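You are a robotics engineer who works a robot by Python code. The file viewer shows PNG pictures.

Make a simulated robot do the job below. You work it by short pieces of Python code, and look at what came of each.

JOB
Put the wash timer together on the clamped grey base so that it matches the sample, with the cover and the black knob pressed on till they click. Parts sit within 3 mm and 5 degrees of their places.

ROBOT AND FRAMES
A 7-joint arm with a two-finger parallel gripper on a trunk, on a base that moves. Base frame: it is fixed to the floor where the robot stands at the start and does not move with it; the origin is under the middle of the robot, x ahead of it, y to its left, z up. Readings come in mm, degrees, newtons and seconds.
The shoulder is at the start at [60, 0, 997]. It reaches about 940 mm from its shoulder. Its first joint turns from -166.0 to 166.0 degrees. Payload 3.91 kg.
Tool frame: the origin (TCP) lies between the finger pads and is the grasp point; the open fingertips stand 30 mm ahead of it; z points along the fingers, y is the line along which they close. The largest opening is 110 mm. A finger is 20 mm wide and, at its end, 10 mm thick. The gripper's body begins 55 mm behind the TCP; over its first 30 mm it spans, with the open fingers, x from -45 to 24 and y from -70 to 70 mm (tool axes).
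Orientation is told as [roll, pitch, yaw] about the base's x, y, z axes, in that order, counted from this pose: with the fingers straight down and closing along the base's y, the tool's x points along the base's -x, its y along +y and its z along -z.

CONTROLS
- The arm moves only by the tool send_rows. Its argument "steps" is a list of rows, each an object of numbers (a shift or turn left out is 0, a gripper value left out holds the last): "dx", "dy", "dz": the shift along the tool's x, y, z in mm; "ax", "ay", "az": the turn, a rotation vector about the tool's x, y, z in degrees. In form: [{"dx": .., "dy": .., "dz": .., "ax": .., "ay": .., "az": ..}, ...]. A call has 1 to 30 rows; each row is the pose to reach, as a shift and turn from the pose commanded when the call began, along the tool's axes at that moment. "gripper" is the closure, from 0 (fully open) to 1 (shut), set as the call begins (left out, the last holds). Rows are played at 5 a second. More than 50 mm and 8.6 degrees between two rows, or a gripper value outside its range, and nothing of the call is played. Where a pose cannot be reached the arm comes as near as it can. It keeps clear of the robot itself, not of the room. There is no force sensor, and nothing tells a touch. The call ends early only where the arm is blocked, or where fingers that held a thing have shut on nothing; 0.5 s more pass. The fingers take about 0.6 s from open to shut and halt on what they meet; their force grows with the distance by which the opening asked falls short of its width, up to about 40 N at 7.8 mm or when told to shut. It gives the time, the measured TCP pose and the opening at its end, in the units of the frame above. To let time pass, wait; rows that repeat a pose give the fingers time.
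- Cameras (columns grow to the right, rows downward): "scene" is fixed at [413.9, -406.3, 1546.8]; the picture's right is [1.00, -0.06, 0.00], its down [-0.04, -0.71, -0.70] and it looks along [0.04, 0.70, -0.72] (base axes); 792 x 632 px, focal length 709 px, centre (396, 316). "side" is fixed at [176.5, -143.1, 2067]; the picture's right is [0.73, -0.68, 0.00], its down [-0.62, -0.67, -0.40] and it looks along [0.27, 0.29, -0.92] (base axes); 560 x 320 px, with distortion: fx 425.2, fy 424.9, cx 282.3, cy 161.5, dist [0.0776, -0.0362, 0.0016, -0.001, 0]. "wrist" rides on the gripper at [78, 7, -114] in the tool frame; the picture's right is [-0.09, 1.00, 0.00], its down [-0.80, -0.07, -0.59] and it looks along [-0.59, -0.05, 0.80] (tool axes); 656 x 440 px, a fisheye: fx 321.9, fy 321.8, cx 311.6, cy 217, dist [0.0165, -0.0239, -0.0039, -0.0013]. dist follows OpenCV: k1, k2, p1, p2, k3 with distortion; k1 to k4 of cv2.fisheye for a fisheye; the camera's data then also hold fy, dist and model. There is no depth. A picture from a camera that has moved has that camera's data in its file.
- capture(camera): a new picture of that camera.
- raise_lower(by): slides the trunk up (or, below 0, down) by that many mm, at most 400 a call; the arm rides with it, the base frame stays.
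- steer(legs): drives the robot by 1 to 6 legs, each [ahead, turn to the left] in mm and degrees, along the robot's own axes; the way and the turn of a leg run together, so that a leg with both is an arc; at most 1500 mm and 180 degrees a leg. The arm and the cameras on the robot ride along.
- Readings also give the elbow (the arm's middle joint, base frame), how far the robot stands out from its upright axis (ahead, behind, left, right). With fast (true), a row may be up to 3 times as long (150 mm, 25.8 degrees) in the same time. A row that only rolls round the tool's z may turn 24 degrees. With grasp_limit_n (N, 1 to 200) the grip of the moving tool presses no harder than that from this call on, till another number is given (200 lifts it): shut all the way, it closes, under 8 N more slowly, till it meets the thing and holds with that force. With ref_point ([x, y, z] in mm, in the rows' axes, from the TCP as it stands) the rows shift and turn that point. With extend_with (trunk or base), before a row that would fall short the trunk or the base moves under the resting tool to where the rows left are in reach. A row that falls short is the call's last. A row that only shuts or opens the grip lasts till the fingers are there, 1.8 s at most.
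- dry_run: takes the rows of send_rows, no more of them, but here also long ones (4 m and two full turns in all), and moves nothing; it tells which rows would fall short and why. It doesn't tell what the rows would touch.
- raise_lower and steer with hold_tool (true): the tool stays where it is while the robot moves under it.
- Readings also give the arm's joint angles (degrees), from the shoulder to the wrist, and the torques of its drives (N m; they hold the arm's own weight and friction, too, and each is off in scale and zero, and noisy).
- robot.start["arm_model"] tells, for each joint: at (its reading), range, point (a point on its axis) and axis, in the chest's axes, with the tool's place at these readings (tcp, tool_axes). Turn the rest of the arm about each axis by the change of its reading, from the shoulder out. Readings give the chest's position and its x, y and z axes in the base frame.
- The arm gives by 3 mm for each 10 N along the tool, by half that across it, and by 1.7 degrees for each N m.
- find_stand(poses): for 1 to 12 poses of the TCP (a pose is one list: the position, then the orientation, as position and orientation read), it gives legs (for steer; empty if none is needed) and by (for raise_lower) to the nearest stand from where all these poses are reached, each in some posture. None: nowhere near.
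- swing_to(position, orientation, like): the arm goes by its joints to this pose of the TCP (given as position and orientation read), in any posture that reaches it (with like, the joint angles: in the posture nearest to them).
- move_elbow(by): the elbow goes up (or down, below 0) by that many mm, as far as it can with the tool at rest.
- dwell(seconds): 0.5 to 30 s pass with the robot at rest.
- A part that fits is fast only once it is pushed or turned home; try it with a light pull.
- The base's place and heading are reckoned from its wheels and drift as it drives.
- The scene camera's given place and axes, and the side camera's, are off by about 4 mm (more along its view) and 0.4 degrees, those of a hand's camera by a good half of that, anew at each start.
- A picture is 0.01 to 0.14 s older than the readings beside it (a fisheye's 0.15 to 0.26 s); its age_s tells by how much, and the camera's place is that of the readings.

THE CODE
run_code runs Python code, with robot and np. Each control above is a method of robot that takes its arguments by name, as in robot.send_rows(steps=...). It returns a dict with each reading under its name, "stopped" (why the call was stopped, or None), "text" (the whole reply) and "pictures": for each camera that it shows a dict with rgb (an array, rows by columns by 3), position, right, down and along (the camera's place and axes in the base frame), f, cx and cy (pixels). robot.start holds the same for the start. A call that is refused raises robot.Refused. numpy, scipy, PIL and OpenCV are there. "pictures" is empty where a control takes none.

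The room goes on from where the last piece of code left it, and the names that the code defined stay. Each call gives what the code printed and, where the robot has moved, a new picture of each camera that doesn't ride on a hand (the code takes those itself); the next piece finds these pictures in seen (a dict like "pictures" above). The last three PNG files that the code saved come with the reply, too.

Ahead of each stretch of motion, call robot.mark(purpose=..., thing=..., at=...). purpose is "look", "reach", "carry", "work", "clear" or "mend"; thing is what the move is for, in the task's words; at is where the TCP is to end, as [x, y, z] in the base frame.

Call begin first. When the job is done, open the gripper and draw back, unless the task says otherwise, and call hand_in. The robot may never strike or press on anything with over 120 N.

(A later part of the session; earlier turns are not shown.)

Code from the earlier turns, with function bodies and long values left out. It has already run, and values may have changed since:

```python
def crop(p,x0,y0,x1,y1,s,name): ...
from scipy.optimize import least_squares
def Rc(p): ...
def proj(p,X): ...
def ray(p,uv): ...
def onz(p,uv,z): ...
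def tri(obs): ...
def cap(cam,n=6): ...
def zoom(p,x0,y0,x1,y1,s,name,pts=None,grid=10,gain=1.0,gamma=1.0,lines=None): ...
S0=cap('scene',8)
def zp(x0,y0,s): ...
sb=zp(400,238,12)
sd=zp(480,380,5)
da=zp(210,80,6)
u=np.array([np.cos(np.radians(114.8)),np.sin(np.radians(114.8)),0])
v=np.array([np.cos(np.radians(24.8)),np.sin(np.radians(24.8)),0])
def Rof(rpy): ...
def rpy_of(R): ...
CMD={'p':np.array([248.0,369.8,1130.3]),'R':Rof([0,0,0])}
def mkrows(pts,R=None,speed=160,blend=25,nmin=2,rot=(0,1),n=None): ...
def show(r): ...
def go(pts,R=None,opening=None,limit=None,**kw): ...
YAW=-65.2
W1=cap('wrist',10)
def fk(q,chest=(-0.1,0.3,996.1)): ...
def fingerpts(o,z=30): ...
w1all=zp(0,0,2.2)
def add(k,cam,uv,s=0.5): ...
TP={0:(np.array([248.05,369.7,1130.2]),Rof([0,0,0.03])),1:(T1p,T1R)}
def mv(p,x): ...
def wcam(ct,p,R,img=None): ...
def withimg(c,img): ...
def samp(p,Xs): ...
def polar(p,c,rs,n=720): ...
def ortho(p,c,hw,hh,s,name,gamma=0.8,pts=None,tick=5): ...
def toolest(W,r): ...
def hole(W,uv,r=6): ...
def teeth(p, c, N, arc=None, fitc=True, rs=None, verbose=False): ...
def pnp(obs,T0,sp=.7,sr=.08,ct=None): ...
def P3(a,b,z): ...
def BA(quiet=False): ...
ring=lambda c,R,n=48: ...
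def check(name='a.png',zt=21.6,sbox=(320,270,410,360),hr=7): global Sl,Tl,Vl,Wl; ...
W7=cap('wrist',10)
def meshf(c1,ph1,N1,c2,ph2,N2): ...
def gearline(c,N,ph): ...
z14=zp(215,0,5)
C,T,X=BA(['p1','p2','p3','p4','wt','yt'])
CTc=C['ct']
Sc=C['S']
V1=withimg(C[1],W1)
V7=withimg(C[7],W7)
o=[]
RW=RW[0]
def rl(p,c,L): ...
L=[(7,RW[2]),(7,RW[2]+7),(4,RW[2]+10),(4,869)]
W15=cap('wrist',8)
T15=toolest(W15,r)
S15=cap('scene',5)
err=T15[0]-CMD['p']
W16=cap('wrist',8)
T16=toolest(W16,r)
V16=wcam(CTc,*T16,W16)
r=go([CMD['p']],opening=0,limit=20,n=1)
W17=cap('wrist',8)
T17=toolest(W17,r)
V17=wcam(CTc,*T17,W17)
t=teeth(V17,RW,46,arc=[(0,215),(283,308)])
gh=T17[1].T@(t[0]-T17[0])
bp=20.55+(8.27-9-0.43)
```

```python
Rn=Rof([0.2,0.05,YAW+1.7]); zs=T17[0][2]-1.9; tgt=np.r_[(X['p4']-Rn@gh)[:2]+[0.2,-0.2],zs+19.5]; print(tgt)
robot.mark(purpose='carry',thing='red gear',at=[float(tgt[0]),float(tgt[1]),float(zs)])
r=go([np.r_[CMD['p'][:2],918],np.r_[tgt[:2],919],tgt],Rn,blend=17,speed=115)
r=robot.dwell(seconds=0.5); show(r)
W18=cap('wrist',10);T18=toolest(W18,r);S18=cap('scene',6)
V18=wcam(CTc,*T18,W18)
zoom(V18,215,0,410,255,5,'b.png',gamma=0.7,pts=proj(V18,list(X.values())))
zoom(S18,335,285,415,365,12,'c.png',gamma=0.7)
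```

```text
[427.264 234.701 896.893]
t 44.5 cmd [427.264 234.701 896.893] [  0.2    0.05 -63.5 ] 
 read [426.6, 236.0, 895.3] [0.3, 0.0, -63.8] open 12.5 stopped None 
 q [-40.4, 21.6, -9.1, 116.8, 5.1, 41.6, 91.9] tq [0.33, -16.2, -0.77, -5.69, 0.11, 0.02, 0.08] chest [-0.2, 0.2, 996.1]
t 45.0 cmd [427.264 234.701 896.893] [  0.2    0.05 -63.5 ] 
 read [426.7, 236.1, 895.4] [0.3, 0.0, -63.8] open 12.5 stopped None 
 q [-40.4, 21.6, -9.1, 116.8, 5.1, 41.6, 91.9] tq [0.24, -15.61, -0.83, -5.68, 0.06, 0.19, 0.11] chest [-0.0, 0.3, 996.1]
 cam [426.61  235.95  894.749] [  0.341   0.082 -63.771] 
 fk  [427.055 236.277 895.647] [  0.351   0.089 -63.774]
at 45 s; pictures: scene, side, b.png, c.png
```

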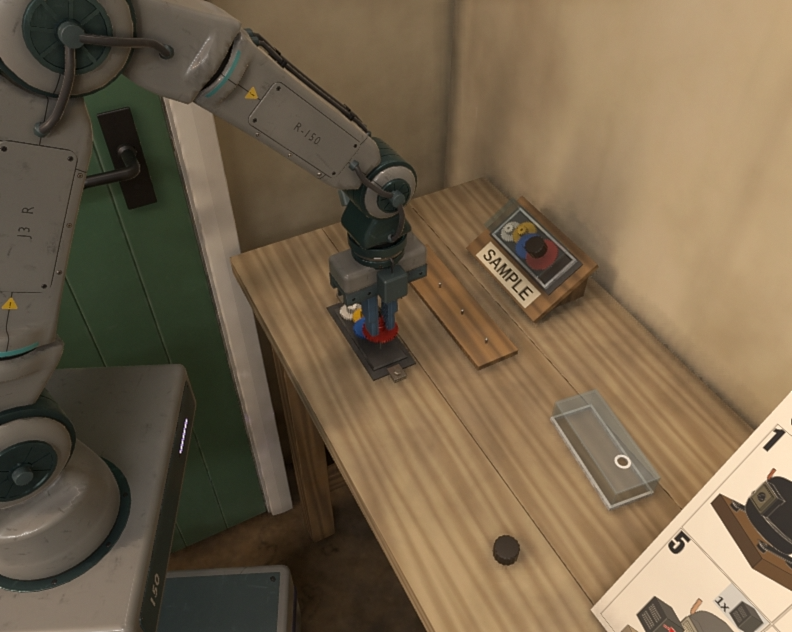

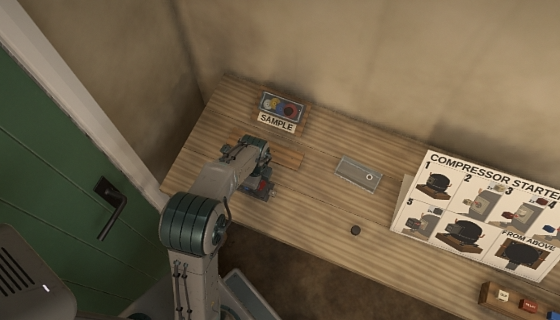

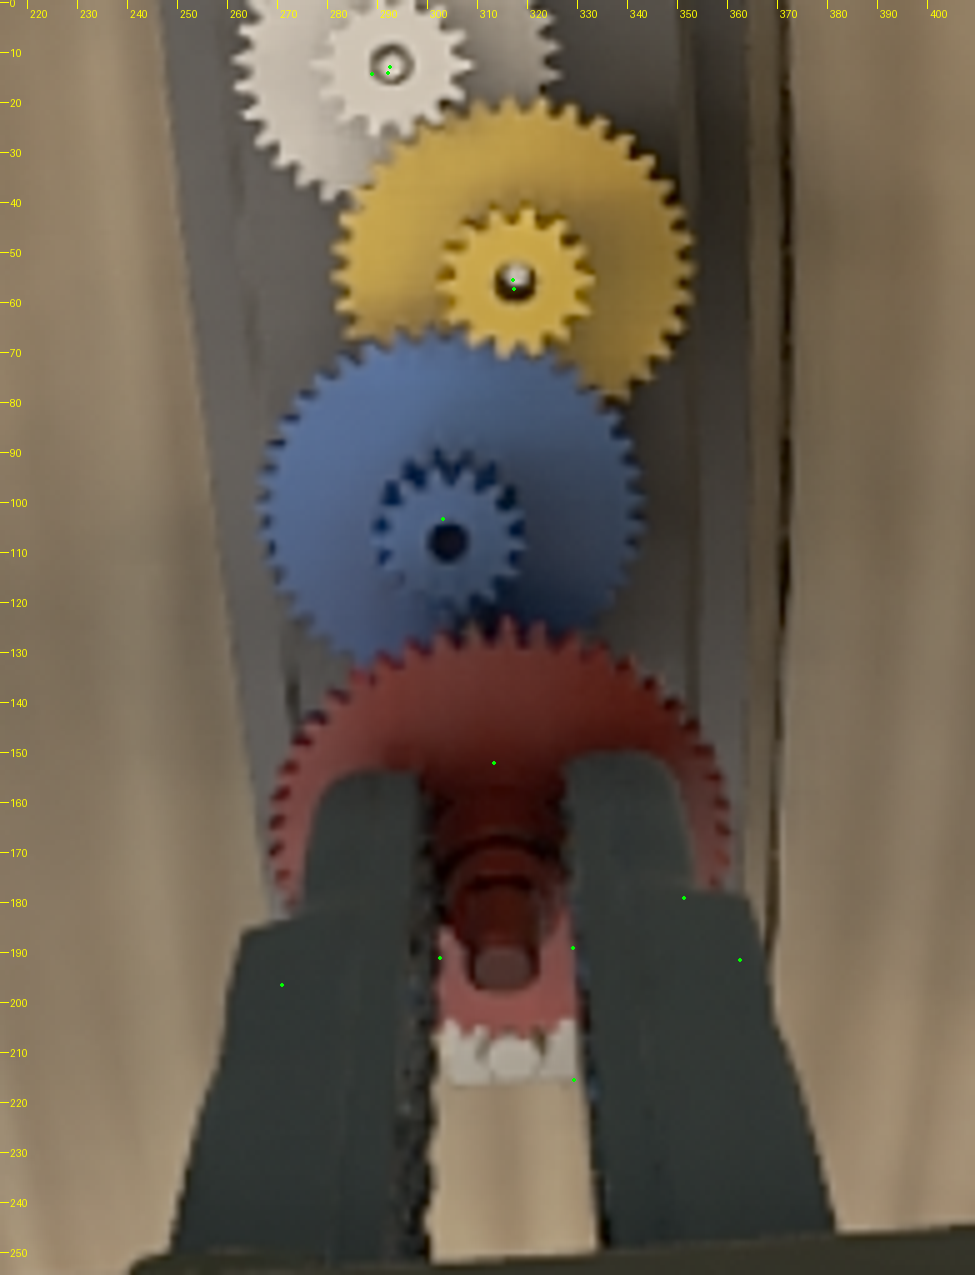

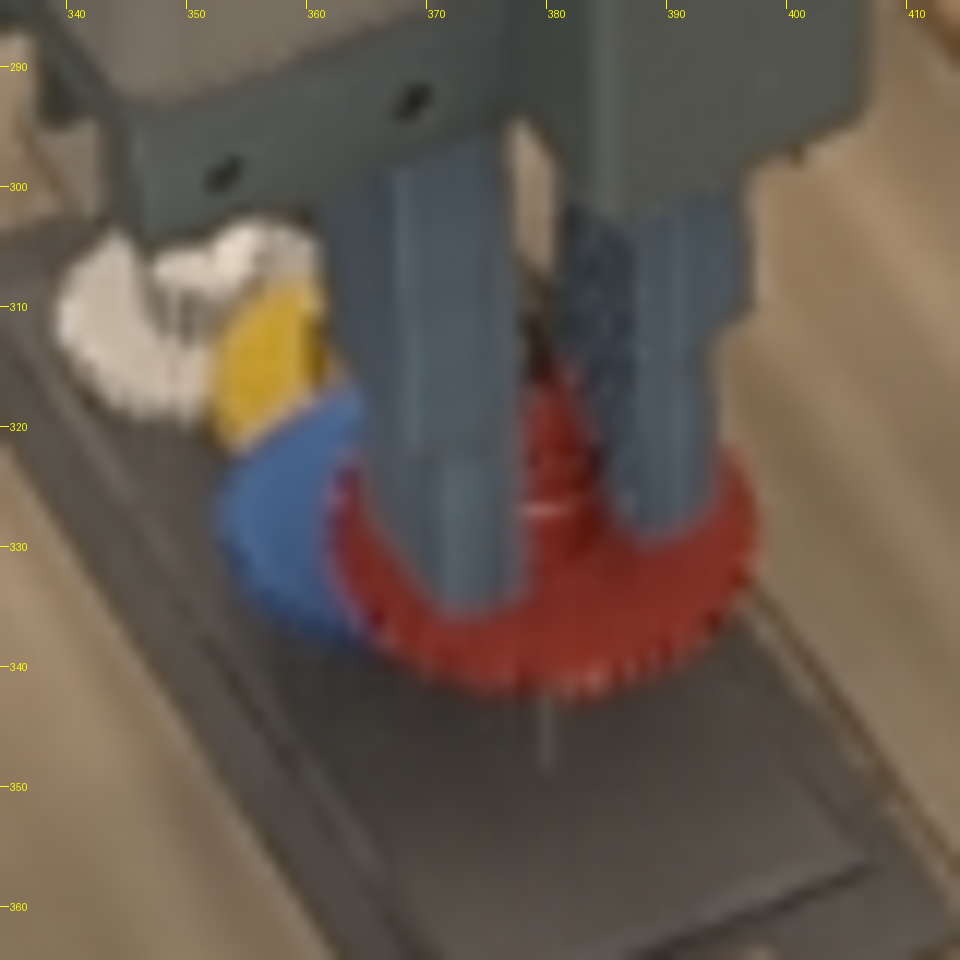

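```python
TP[18]=T18; TP[17]=T17
add('wt',18,z14(391,64),.3);add('yt',18,z14(515,281),.3);add('bt',18,hole(W18,z14(448,541),6),.2);add('bt','S',zp(320,282,9)(434,360),.3)
add('wt',17,proj(V17,X['wt'])[0]*0+hole(W17,w1all(140,168),4),.5);add('yt',17,hole(W17,w1all(179,243),4),.3);add('bt',17,hole(W17,w1all(178,345),4),.3)
C,T,X=BA(['p1','p2','p3','p4','wt','yt','bt']); CTc=C['ct']; Sc=C['S']; Dc=C['D']; V18=withimg(C[18],W18)
b=teeth(V18,T[18][0]+T[18][1]@gh,46,arc=[(10,215),(283,308)]); g=b[0]; print(b,T[18][1].T@(g-T[18][0]))
st=onz(V18,z14(503,968),g[2]+22.4); print('shaft top',st,'T',T[18][0])
print('pin-gear',X['p4']-g,X['p4']-(g+(g-st)*21/22.4))
a=teeth(V18,X['bt'],14,arc=[(-10,190)],fitc=False);print(a,teeth(V18,X['bt']-[0,0,10.2],40,arc=[(-10,65),(125,250)]))
print('mesh',meshf(X['p3'],a[1],14,X['p4'],b[1],46))
zoom(V18,260,65,370,215,8,'a.png',gamma=0.7,lines=[proj(V18,gearline(X['bt'],14,a[1])),proj(V18,gearline(g,46,b[1]))])
```

```text
rms 0.4709888830571136
[[-2.555  2.092 -3.171 -0.077 -0.111  0.026]
 [-0.464 -1.404  0.747 -0.194  0.059 -0.05 ]
 [-1.395 -2.097  0.805  0.036 -0.045 -0.228]] 0.7443895674269226 
 sd [0.417 0.318 0.534 0.099 0.09  0.085]
[0, 1, 2, 3, 5, 6, 7, 10, 14, 17, 18] [[-0.     0.04   0.058  0.004 -0.003 -0.001]
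 [ 0.841  0.143  2.012 -0.004 -0.008  0.013]
 [ 1.231  0.114 -0.219  0.009 -0.028 -0.052]
 [-0.064 -0.426 -0.203  0.003 -0.001  0.014]
 [ 2.447  1.575 -0.31  -0.008  0.006  0.03 ]
 [-0.008  0.132 -0.061  0.002 -0.001  0.007]
 [-0.153  0.058 -0.002  0.003  0.005  0.002]
 [-0.392 -0.139  0.051 -0.005  0.008 -0.002]
 [ 0.396  0.08  -0.214 -0.001 -0.007  0.012]
 [-0.329  0.094  0.212 -0.     0.011 -0.006]
 [ 0.078 -0.413  0.031 -0.003 -0.001 -0.001]]
p1 [389.2 302.5 840.5] uv 111.4 480.2 [0.3 0.4 0.7]
p2 [408.6 286.7 840.5] uv 88.8 491.2 [0.3 0.4 0.7]
p3 [411.3 259.9 840.8] uv 63.4 482.4 [0.3 0.4 0.7]
p4 [427.2 234.6 840.4] uv 33.8 486.2 [0.4 0.5 0.7]
wt [389.2 303.1 841.2] uv 111.9 480.4 [0.3 0.3 0.6]
yt [408.6 286.7 846.5] uv 88.9 491.1 [0.3 0.3 0.6]
bt [411.9 260.1 851.5] uv 63.4 483.0 [0.3 0.4 0.6]
(array([427.103, 235.437, 864.503]), np.float64(0.38770176025929703), np.float64(0.22658662733877596)) [-0.365 -0.079 30.793]
shaft top [426.958 235.584 886.903] T [426.866 235.696 895.296]
pin-gear [  0.071  -0.844 -24.086] [-0.066 -0.706 -3.086]
(array([411.921, 260.122, 851.493]), np.float64(19.61950266096246), np.float64(0.19922402244984946)) (array([411.793, 260.054, 841.293]), np.float64(8.973825338155553), np.float64(0.1153820593829908))
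mesh 0.46750306013833764
at 45 s; pictures: a.png
```

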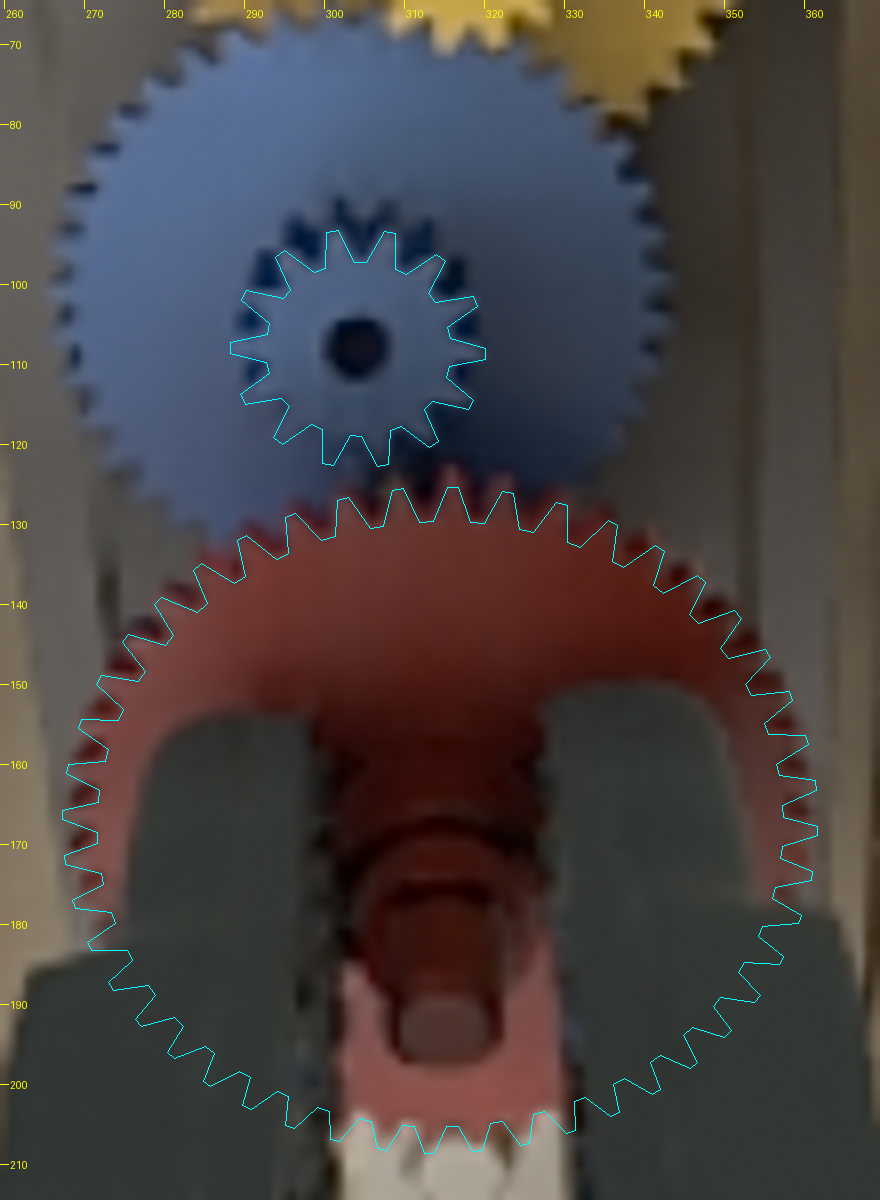

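```python
def redcheck():
    global Wl,Tl,Vl,Sl
    Wl=cap('wrist',8);Tl=toolest(Wl,r);Sl=cap('scene',5); Vl=wcam(CTc,*Tl,Wl)
    b=teeth(Vl,Tl[0]+Tl[1]@gh,46,arc=[(10,100),(145,215),(283,308)]); d=Tl[1].T@(b[0]-Tl[0]); print(' T',Tl[0],d)
    zoom(Vl,240,55,415,255,5,'a.png',gamma=0.7); zoom(Sl,335,290,425,380,10,'b.png',gamma=0.7); return d
r=go([CMD['p']+[-0.25,-0.25,-2.5],CMD['p']+[-0.25,-0.25,-10]],speed=16,blend=2)
d=redcheck()
if abs(Tl[0][2]-CMD['p'][2])<1.2 and np.linalg.norm(d-gh)<0.6:
    r=go([np.r_[CMD['p'][:2],zs-1.8]],speed=20)
    redcheck()
print(zs)
```

```text
t 46.2 cmd [427.014 234.451 886.893] [  0.2    0.05 -63.5 ] 
 read [427.1, 235.5, 887.6] [0.2, 0.0, -63.2] open 12.5 stopped None 
 q [-40.2, 22.6, -8.9, 117.2, 5.2, 40.4, 91.2] tq [0.43, -15.46, -0.72, -5.69, 0.14, -0.05, 0.07] chest [-0.1, 0.3, 996.1]
 cam [426.009 234.979 886.732] [  0.217   0.031 -63.317] 
 fk  [426.632 235.6   886.235] [  0.162  -0.019 -63.188]
 T [426.58  235.36  886.856] [-0.333  0.014 30.793]
t 47.2 cmd [427.014 234.451 875.593] [  0.2    0.05 -63.5 ] 
 read [427.9, 236.3, 878.3] [0.3, 0.1, -63.2] open 12.5 stopped None 
 q [-39.9, 23.5, -8.7, 117.6, 5.6, 38.9, 90.8] tq [1.01, -14.48, -1.1, -3.6, -0.14, 0.11, 0.08] chest [-0.3, 0.2, 996.2]
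 cam [427.361 232.332 877.486] [  0.272   0.06  -63.412] 
 fk  [427.148 235.283 877.72 ] [  0.366   0.096 -63.235]
 T [427.47  234.638 877.835] [-0.315 -0.057 30.793]
877.3927284343083
at 47 s; pictures: scene, side, a.png, b.png
```

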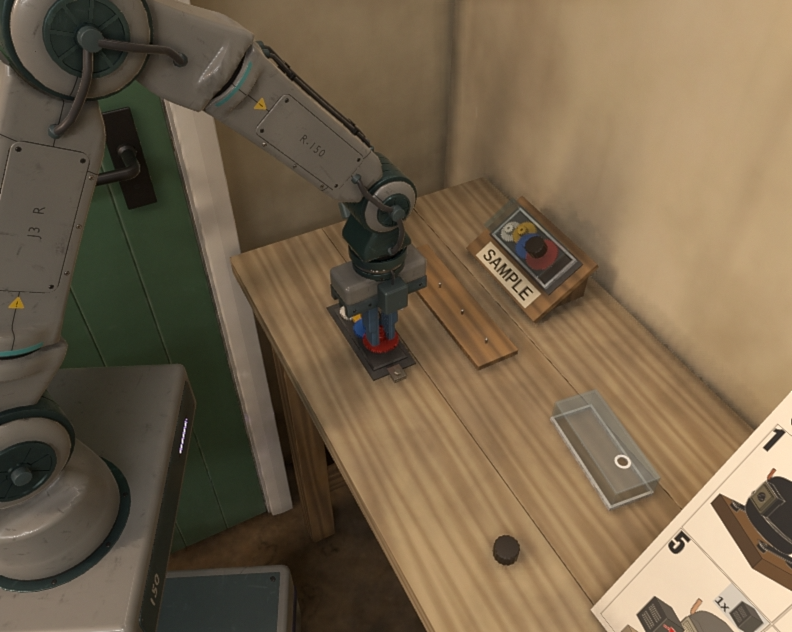

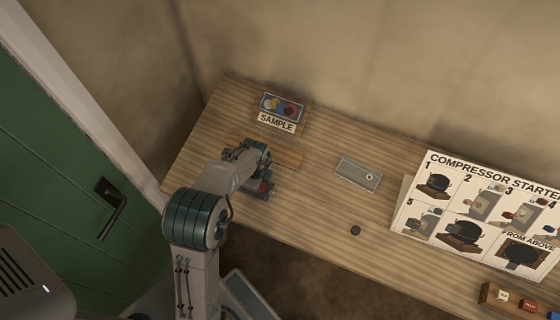

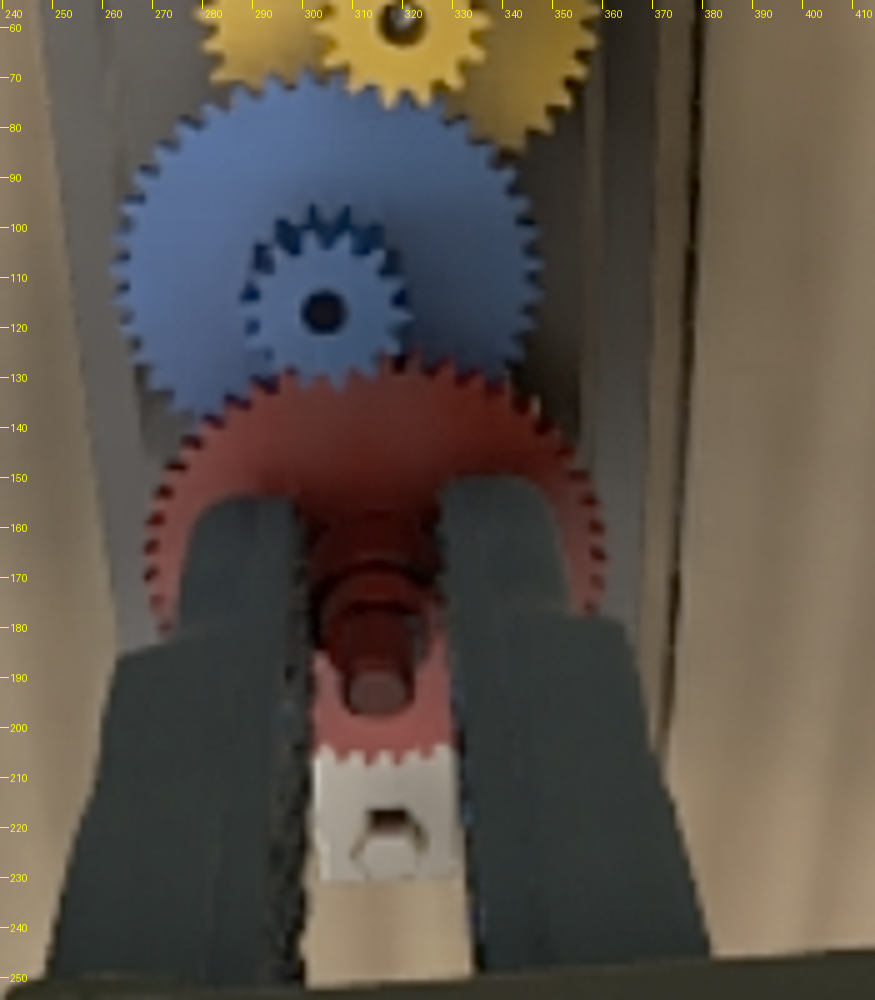

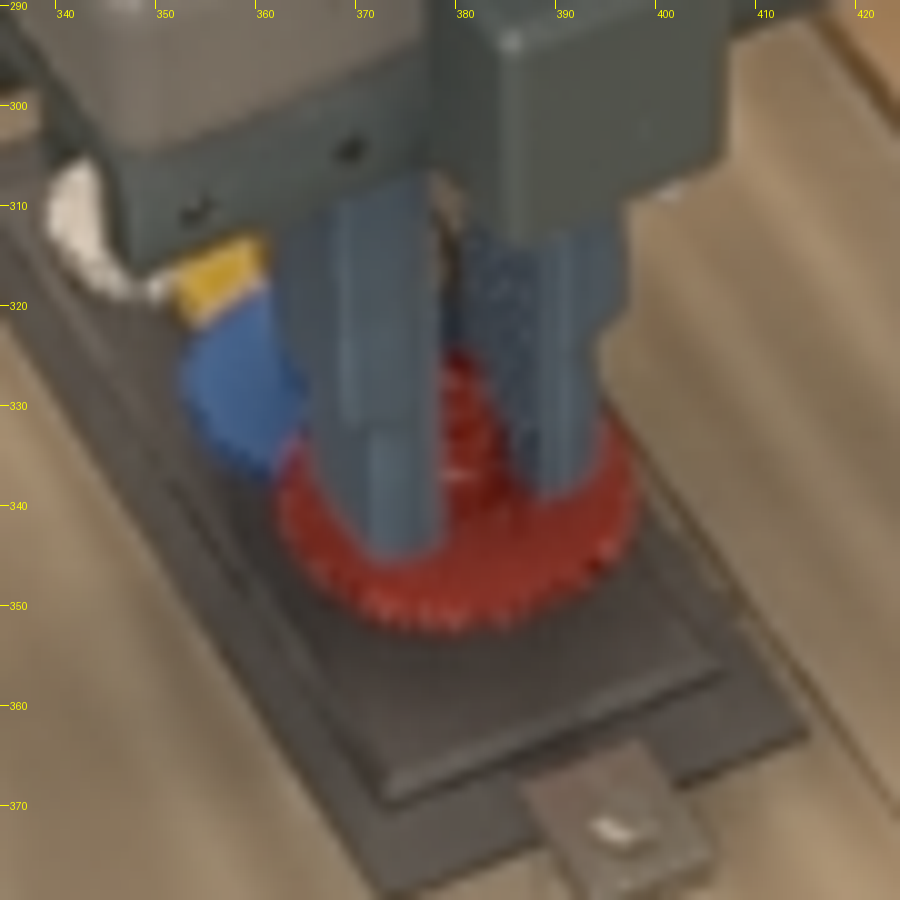

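```python
ZT=817.5
def boxpts(cx,cy,yaw,L,Wd,z):
    a=np.array([np.cos(np.radians(yaw+180)),np.sin(np.radians(yaw+180)),0]);b=np.array([np.cos(np.radians(yaw+90)),np.sin(np.radians(yaw+90)),0])
    return np.array([[cx,cy,z]+sa_*L/2*a+sb_*Wd/2*b for sa_,sb_ in((1,-1),(1,1),(-1,1),(-1,-1))])
bo=np.array([sd(*q) for q in[(350,196),(556,126),(868,566),(648,652)]]);to=np.array([sd(*q) for q in[(381,108),(580,46),(903,489),(680,570)]])
f=lambda x:np.r_[(proj(Sc,boxpts(*x[:5],ZT))-bo).ravel(),(proj(Sc,boxpts(*x[:5],ZT+x[5]))-to).ravel()]
s=least_squares(f,[680,55,-72,132,56,35]);print(s.x,s.fun.round(1));CV=s.x
rg=onz(Sc,sd(713,408),ZT+CV[5]);print('ring',rg,Rof([0,0,CV[2]]).T@(rg-np.r_[CV[:2],0]),onz(Dc,da(956,581),ZT+CV[5]))
def boxlines(p,A,B=None):
    L=[]
    for Q in([A] if B is None else [A,B]):
        for i in range(4): L.append(proj(p,np.linspace(Q[i],Q[(i+1)%4],12)))
    return L
zoom(S0,540,380,670,520,8,'a.png',lines=boxlines(Sc,boxpts(*CV[:5],ZT),boxpts(*CV[:5],ZT+CV[5])))
for H in(14,16,18,20): print(H,onz(Sc,sd(133,835),ZT+H),onz(Dc,da(875,899),ZT+H))
kn=onz(Sc,sd(133,835),ZT+17)
zoom(S0,485,528,527,570,22,'b.png',gamma=0.6,lines=rl(Sc,kn,[(15,ZT),(15,ZT+17)]))
zoom(W16,495,110,650,290,6,'c.png',gamma=0.7)
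for k in('uNW','uNE','uSE','bNW','bNE','bSE','bSW','n3','n4','s1','s2'): print(k,X[k]@u,X[k]@v,X[k][2])
print('poster',[ (tri([(Sc,(591,609)),(Dc,da(1079,898))]))])
```

```text
[683.373  56.988 -72.568 134.492  58.198  34.196] [ 0.7 -0.5 -0.2  0.4 -0.5  0.4 -0.1 -0.6 -1.1  0.5  0.4 -0.3  0.5 -0.
  0.3  0.1]
ring [694.224  24.656 851.696] [ -34.097    0.666 -851.696] [694.836  23.718 851.696]
14 [549.538 -60.471 831.5  ] [550.027 -60.361 831.5  ]
16 [549.149 -61.436 833.5  ] [549.422 -60.497 833.5  ]
18 [548.761 -62.401 835.5  ] [548.817 -60.633 835.5  ]
20 [548.373 -63.367 837.5  ] [548.212 -60.769 837.5  ]
uNW 129.93894414049737 462.48010604474825 825.2646437651655
uNE 129.93960396704364 510.2279438385037 825.6346904296903
uSE 5.618306714211418 509.80886388430065 824.9623410664523
bNW 144.6121595866569 454.73322069947363 820.5052013734299
bNE 144.33622078139402 518.6940146152748 820.068744437975
bSE -7.254714927256458 518.2666628727704 820.5168913561074
bSW -7.485372006768419 454.4699880310645 820.4722239007882
n3 138.82521152096186 495.7093175282437 824.7985420449095
n4 138.8912316056262 477.6066805146472 824.8832038680398
s1 -1.265814880626176 477.1105929692639 825.6163586003634
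s2 -1.1883896341658944 494.9456209879067 825.1171370367981
poster [(array([ 626.717, -127.317,  822.534]), [array([ 0.5, -0.2]), array([-0.1,  0.2])])]
at 47 s; pictures: a.png, b.png, c.png
```

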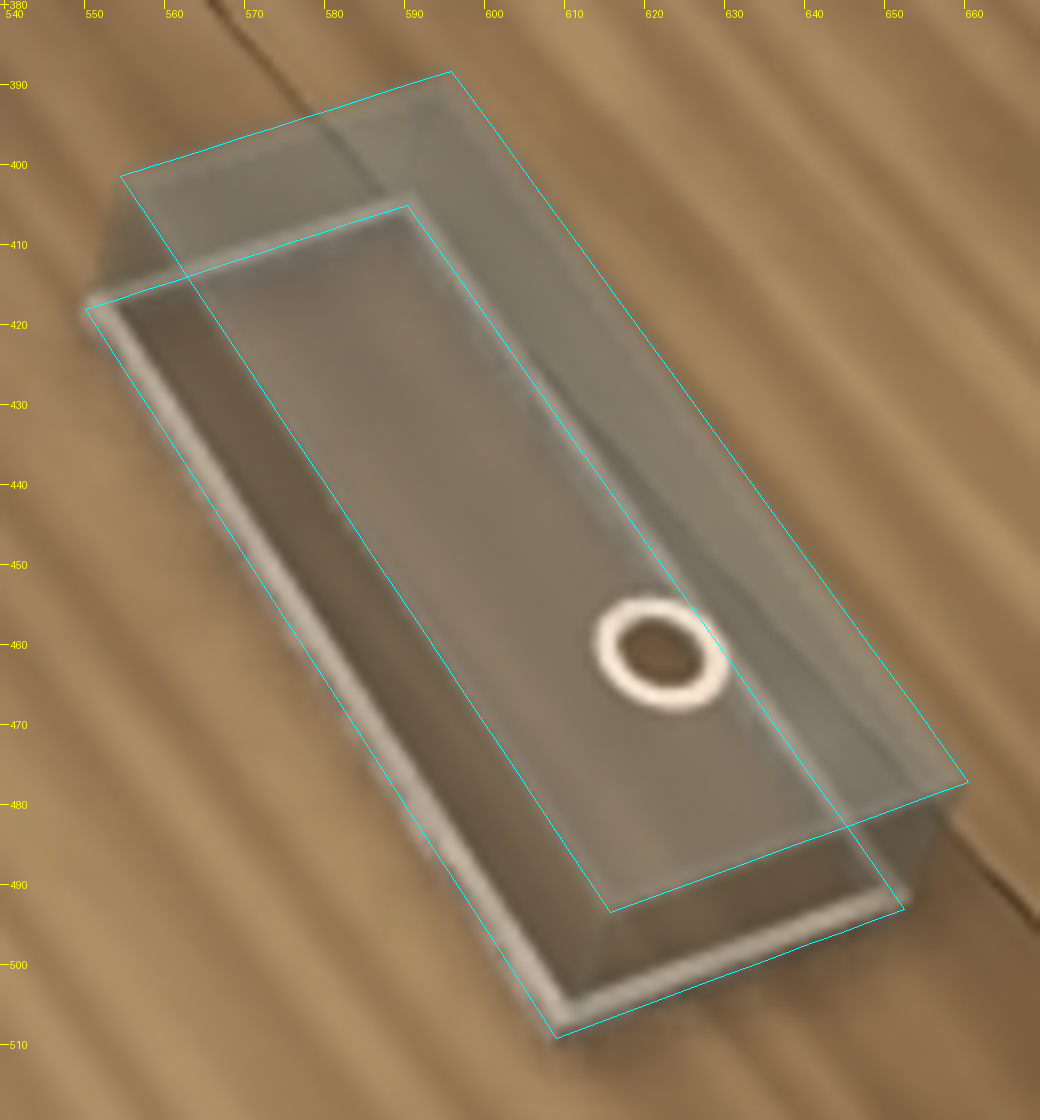

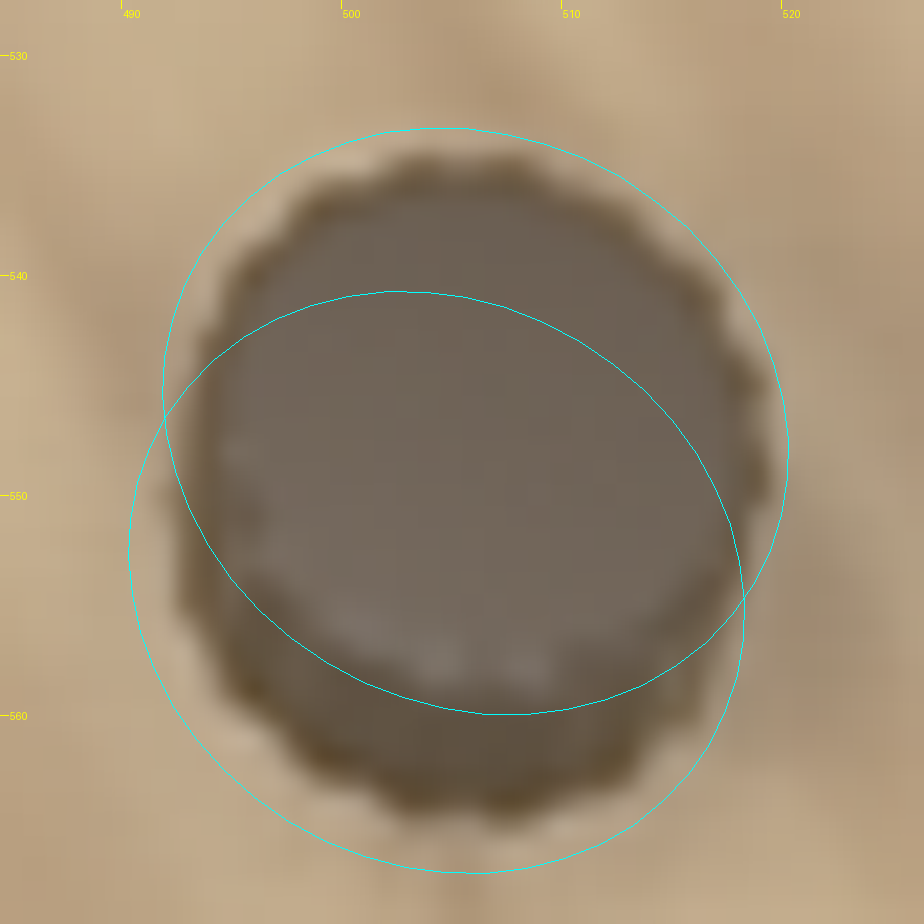

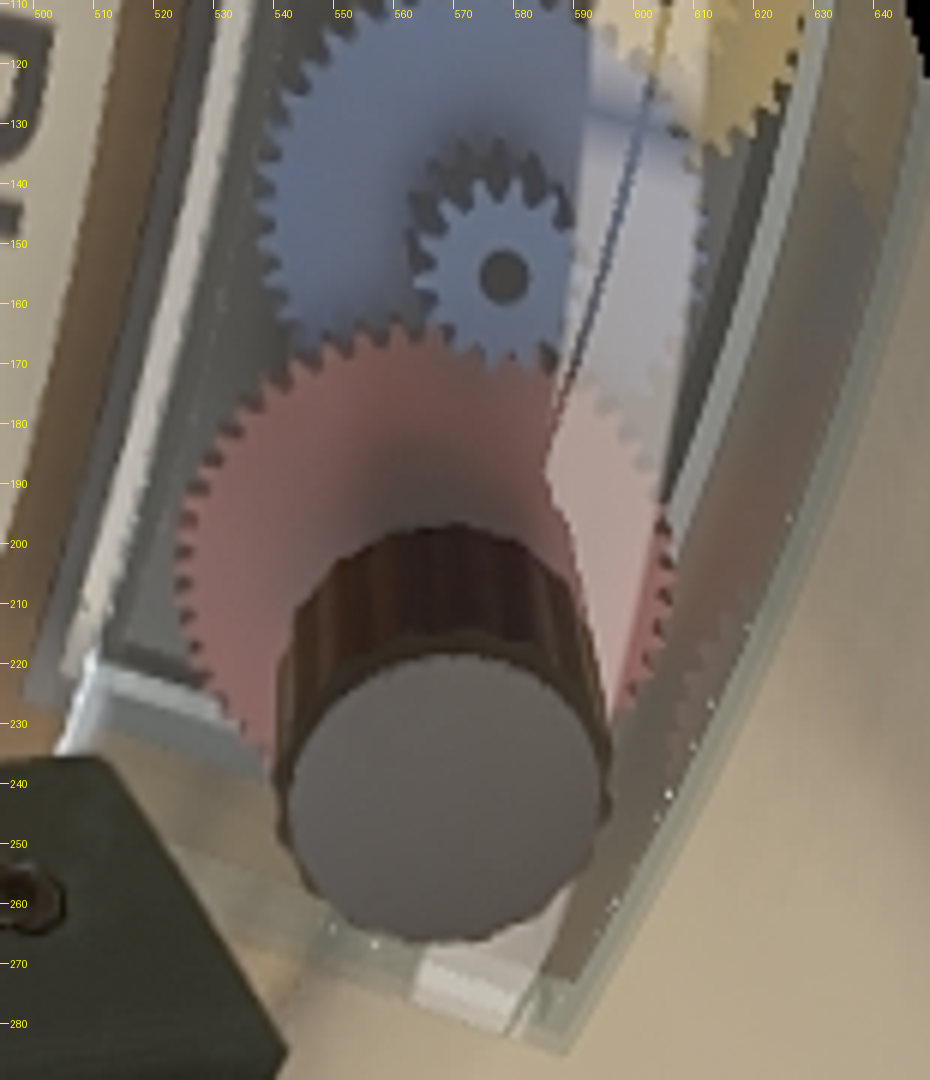

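```python
robot.mark(purpose='clear',thing='red gear',at=[427.2,234.6,910])
r=go([CMD['p']+[0.1,0.1,1.8]],opening=27,n=1)
robot.mark(purpose='reach',thing='cover',at=[683.4,57,860])
r=go([np.r_[CMD['p'][:2],928],[683.4,57,932],[683.4,57,895]],Rof([0.1,0,-72.6]),opening=80,blend=26,speed=170)
r=robot.dwell(seconds=0.5); show(r)
W19=cap('wrist',10);T19=toolest(W19,r);S19=cap('scene',6);V19=wcam(CTc,*T19,W19)
zoom(V19,215,20,415,260,5,'a.png',gamma=0.8)
zoom(V19,215,20,415,260,5,'b.png',gamma=0.8,lines=boxlines(V19,boxpts(*CV[:5],ZT),boxpts(*CV[:5],ZT+CV[5])),pts=proj(V19,[rg]))
zoom(S19,320,282,425,388,9,'c.png',gamma=0.8,pts=proj(Sc,np.r_[ring(np.r_[X['p4'][:2],846.6],24),[np.r_[X['p4'][:2],869]]]))
```

```text
t 47.8 cmd [427.114 234.551 877.393] [  0.2    0.05 -63.5 ] 
 read [427.9, 236.2, 878.3] [0.3, 0.2, -63.3] open 26.7 stopped None 
 q [-39.8, 23.4, -8.7, 117.6, 5.7, 38.9, 90.8] tq [-0.07, -15.09, -1.11, -5.4, -0.04, 0.05, 0.13] chest [-0.1, 0.3, 996.0]
t 51.3 cmd [683.4  57.  895. ] [  0.1   0.  -72.6] 
 read [681.6, 56.7, 895.0] [0.1, -0.1, -72.5] open 79.9 stopped None 
 q [-12.9, 46.6, -13.4, 72.6, 10.9, 62.1, 71.0] tq [0.26, -23.2, -1.71, -6.5, 0.12, 0.03, 0.06] chest [-0.2, 0.2, 996.1]
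t 51.8 cmd [683.4  57.  895. ] [  0.1   0.  -72.6] 
 read [681.7, 57.0, 894.8] [0.1, -0.1, -72.5] open 79.9 stopped None 
 q [-12.9, 46.5, -13.4, 72.6, 10.9, 62.0, 71.0] tq [0.17, -24.01, -2.13, -6.94, 0.08, 0.16, 0.11] chest [-0.0, 0.2, 996.1]
 cam [683.435  55.424 894.681] [  0.052  -0.064 -72.602] 
 fk  [682.49   56.634 895.204] [  0.099  -0.083 -72.562]
at 52 s; pictures: scene, side, a.png, b.png, c.png
```

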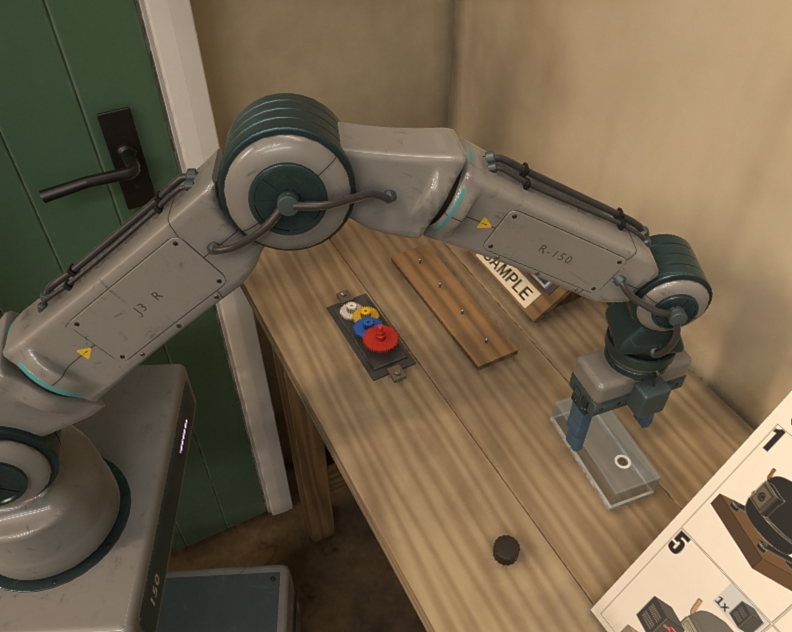

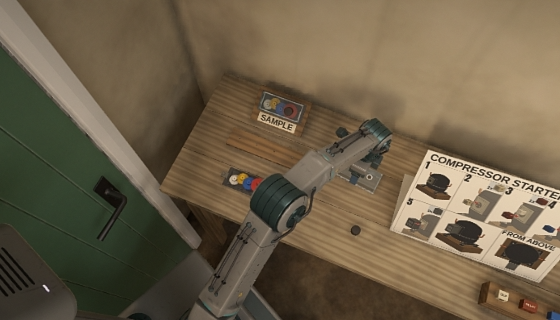

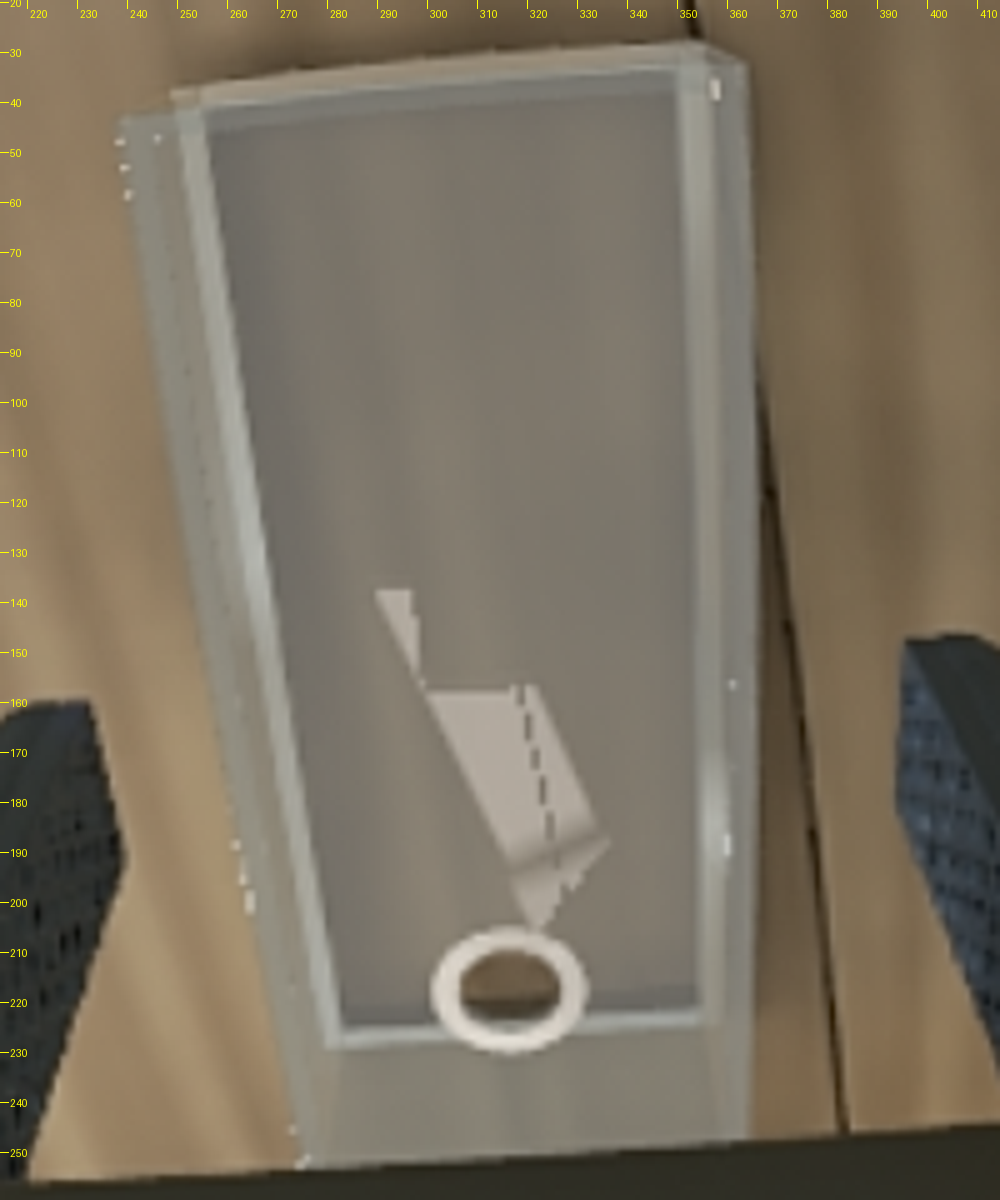

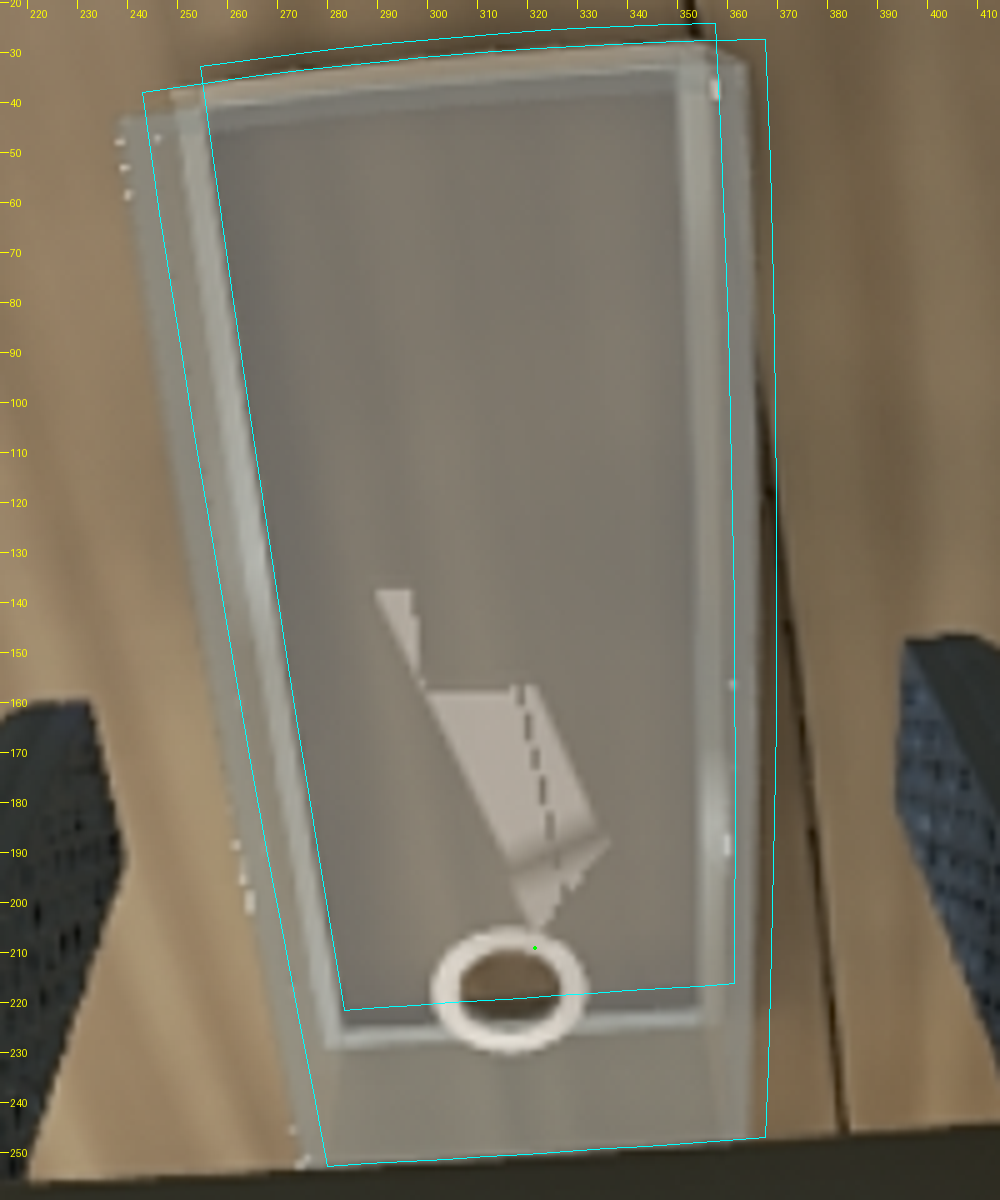

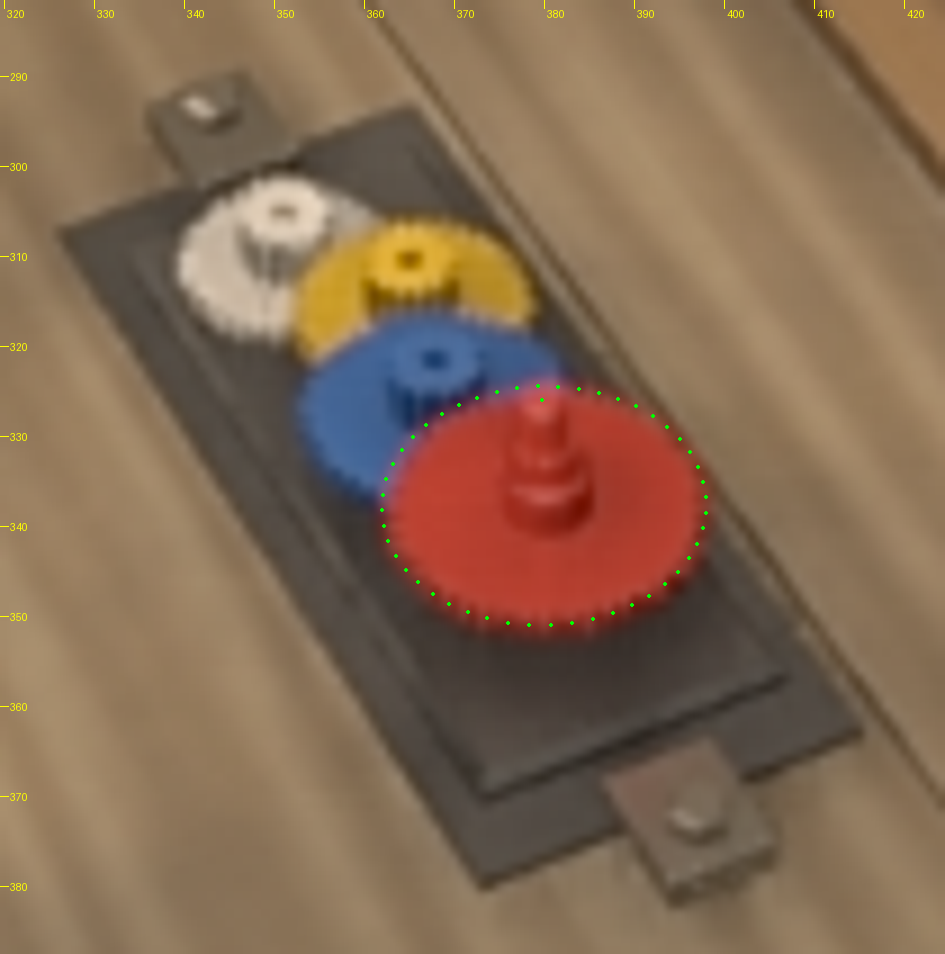

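```python
z19=zp(215,20,5);s8=zp(540,380,8);TP[19]=T19
add('ring',19,z19(509,989),.3)
for k,a,b in(('tNW',(120,118),(122,177)),('tNE',(747,64),(452,73))): add(k,19,z19(*a),.5);add(k,'S',s8(*b),.5)
C,T,X=BA(['p1','p4','ring','tNW','tNE','knob','c1','c2','bNW','bSE']); CTc=C['ct']; Sc=C['S']; Dc=C['D']; V19=withimg(C[19],W19)
def edgeres(p,A,B,uv):
    n=np.cross(A-p['position'],B-p['position']);n/=np.linalg.norm(n); return n@ray(p,uv)*p['f']
def f(x):
    Bt=boxpts(*x[:5],x[6]);Tp=boxpts(*x[:5],x[5])
    return np.r_[(proj(Sc,Bt[[0,2,3]])-bo[[0,2,3]]).ravel(),(proj(Sc,Tp)-to).ravel(),(proj(V19,Tp[:2])-[z19(120,118),z19(747,64)]).ravel(),(proj(V19,Bt[0])-z19(170,90)).ravel(),
      edgeres(V19,Tp[0],Tp[3],z19(299,1160)),edgeres(V19,Tp[1],Tp[2],z19(748,1130)),edgeres(V19,Tp[1],Tp[2],z19(758,600))]
s=least_squares(f,[680,55,-72,132,56,853,817.5]);print(s.x,s.fun.round(1));CV=s.x
print(Rof([0,0,CV[2]]).T@(X['ring']-np.r_[CV[:2],CV[5]]))
zoom(V19,215,20,415,260,5,'b.png',gamma=0.8,lines=boxlines(V19,boxpts(*CV[:5],CV[6]),boxpts(*CV[:5],CV[5]))+rl(V19,X['ring'],[(9,X['ring'][2]),(6,X['ring'][2])]))
zoom(V19,0,0,656,300,2.2,'a.png',grid=50,gamma=0.8,pts=proj(V19,[X['knob']]))
```

```text
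rms 0.4646490617845954
[[-2.892  2.274 -3.817 -0.053 -0.116  0.005]
 [-0.618 -1.62   1.251 -0.182  0.076 -0.102]
 [-1.359 -2.1    0.754  0.033 -0.049 -0.225]] 0.7558074640651266 
 sd [0.412 0.318 0.521 0.098 0.09  0.085]
[0, 1, 2, 3, 5, 6, 7, 10, 14, 17, 18, 19] [[ 0.006  0.05   0.058  0.005 -0.003 -0.001]
 [ 0.813  0.122  2.008 -0.006 -0.006  0.01 ]
 [ 1.207  0.092 -0.207  0.009 -0.027 -0.053]
 [-0.087 -0.451 -0.196  0.003 -0.     0.014]
 [ 2.439  1.565 -0.308 -0.008  0.006  0.029]
 [-0.005  0.129 -0.06   0.002 -0.001  0.006]
 [-0.219  0.048 -0.01   0.002  0.005  0.002]
 [-0.39  -0.137  0.05  -0.005  0.008 -0.002]
 [ 0.391  0.086 -0.216 -0.001 -0.007  0.012]
 [-0.35   0.091  0.224 -0.     0.012 -0.006]
 [ 0.071 -0.402  0.03  -0.003 -0.001 -0.001]
 [ 0.058  0.009  0.01  -0.    -0.001  0.001]]
p1 [389.1 302.6 840.6] uv 111.4 480.2 [0.3 0.4 0.7]
p4 [427.1 234.6 840.5] uv 33.8 486.2 [0.4 0.5 0.7]
bNW [352.1 322.1 820.6] uv 144.6 454.8 [0.3 0.3 0.7]
bSE [473.4 210.8 820.6] uv -7.2 518.2 [0.5 0.7 0.9]
ring [691.7  21.7 856.8] uv -270.5 637.0 [0.4 0.7 1. ]
knob [549.2 -60.7 832.4] uv -285.4 473.1 [1.2 1.9 4.3]
c1 [633.9 110.5 822. ] uv -165.6 621.8 [1.6 3.  4.4]
c2 [673.6 -18.6 824.4] uv -299.4 603.7 [2.1 2.7 5.3]
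tNW [634.4 110.1 854.8] uv -166.2 622.1 [0.5 0.5 1.2]
tNE [689.5 127.1 854.8] uv -173.8 679.2 [0.5 0.5 1.6]
[681.532  54.57  -72.757 133.899  58.063 855.139 821.956] [ 0.7 -0.8 -0.4  0.4 -0.3 -0.7 -1.2  0.5  0.5 -0.2  0.4  0.3 -0.1  0.3
 -1.1  0.3 -0.1  0.   1.4 -0.2  0.4  0.1 -0.1]
[-34.455  -0.032  -1.631]
at 52 s; pictures: b.png, a.png
```

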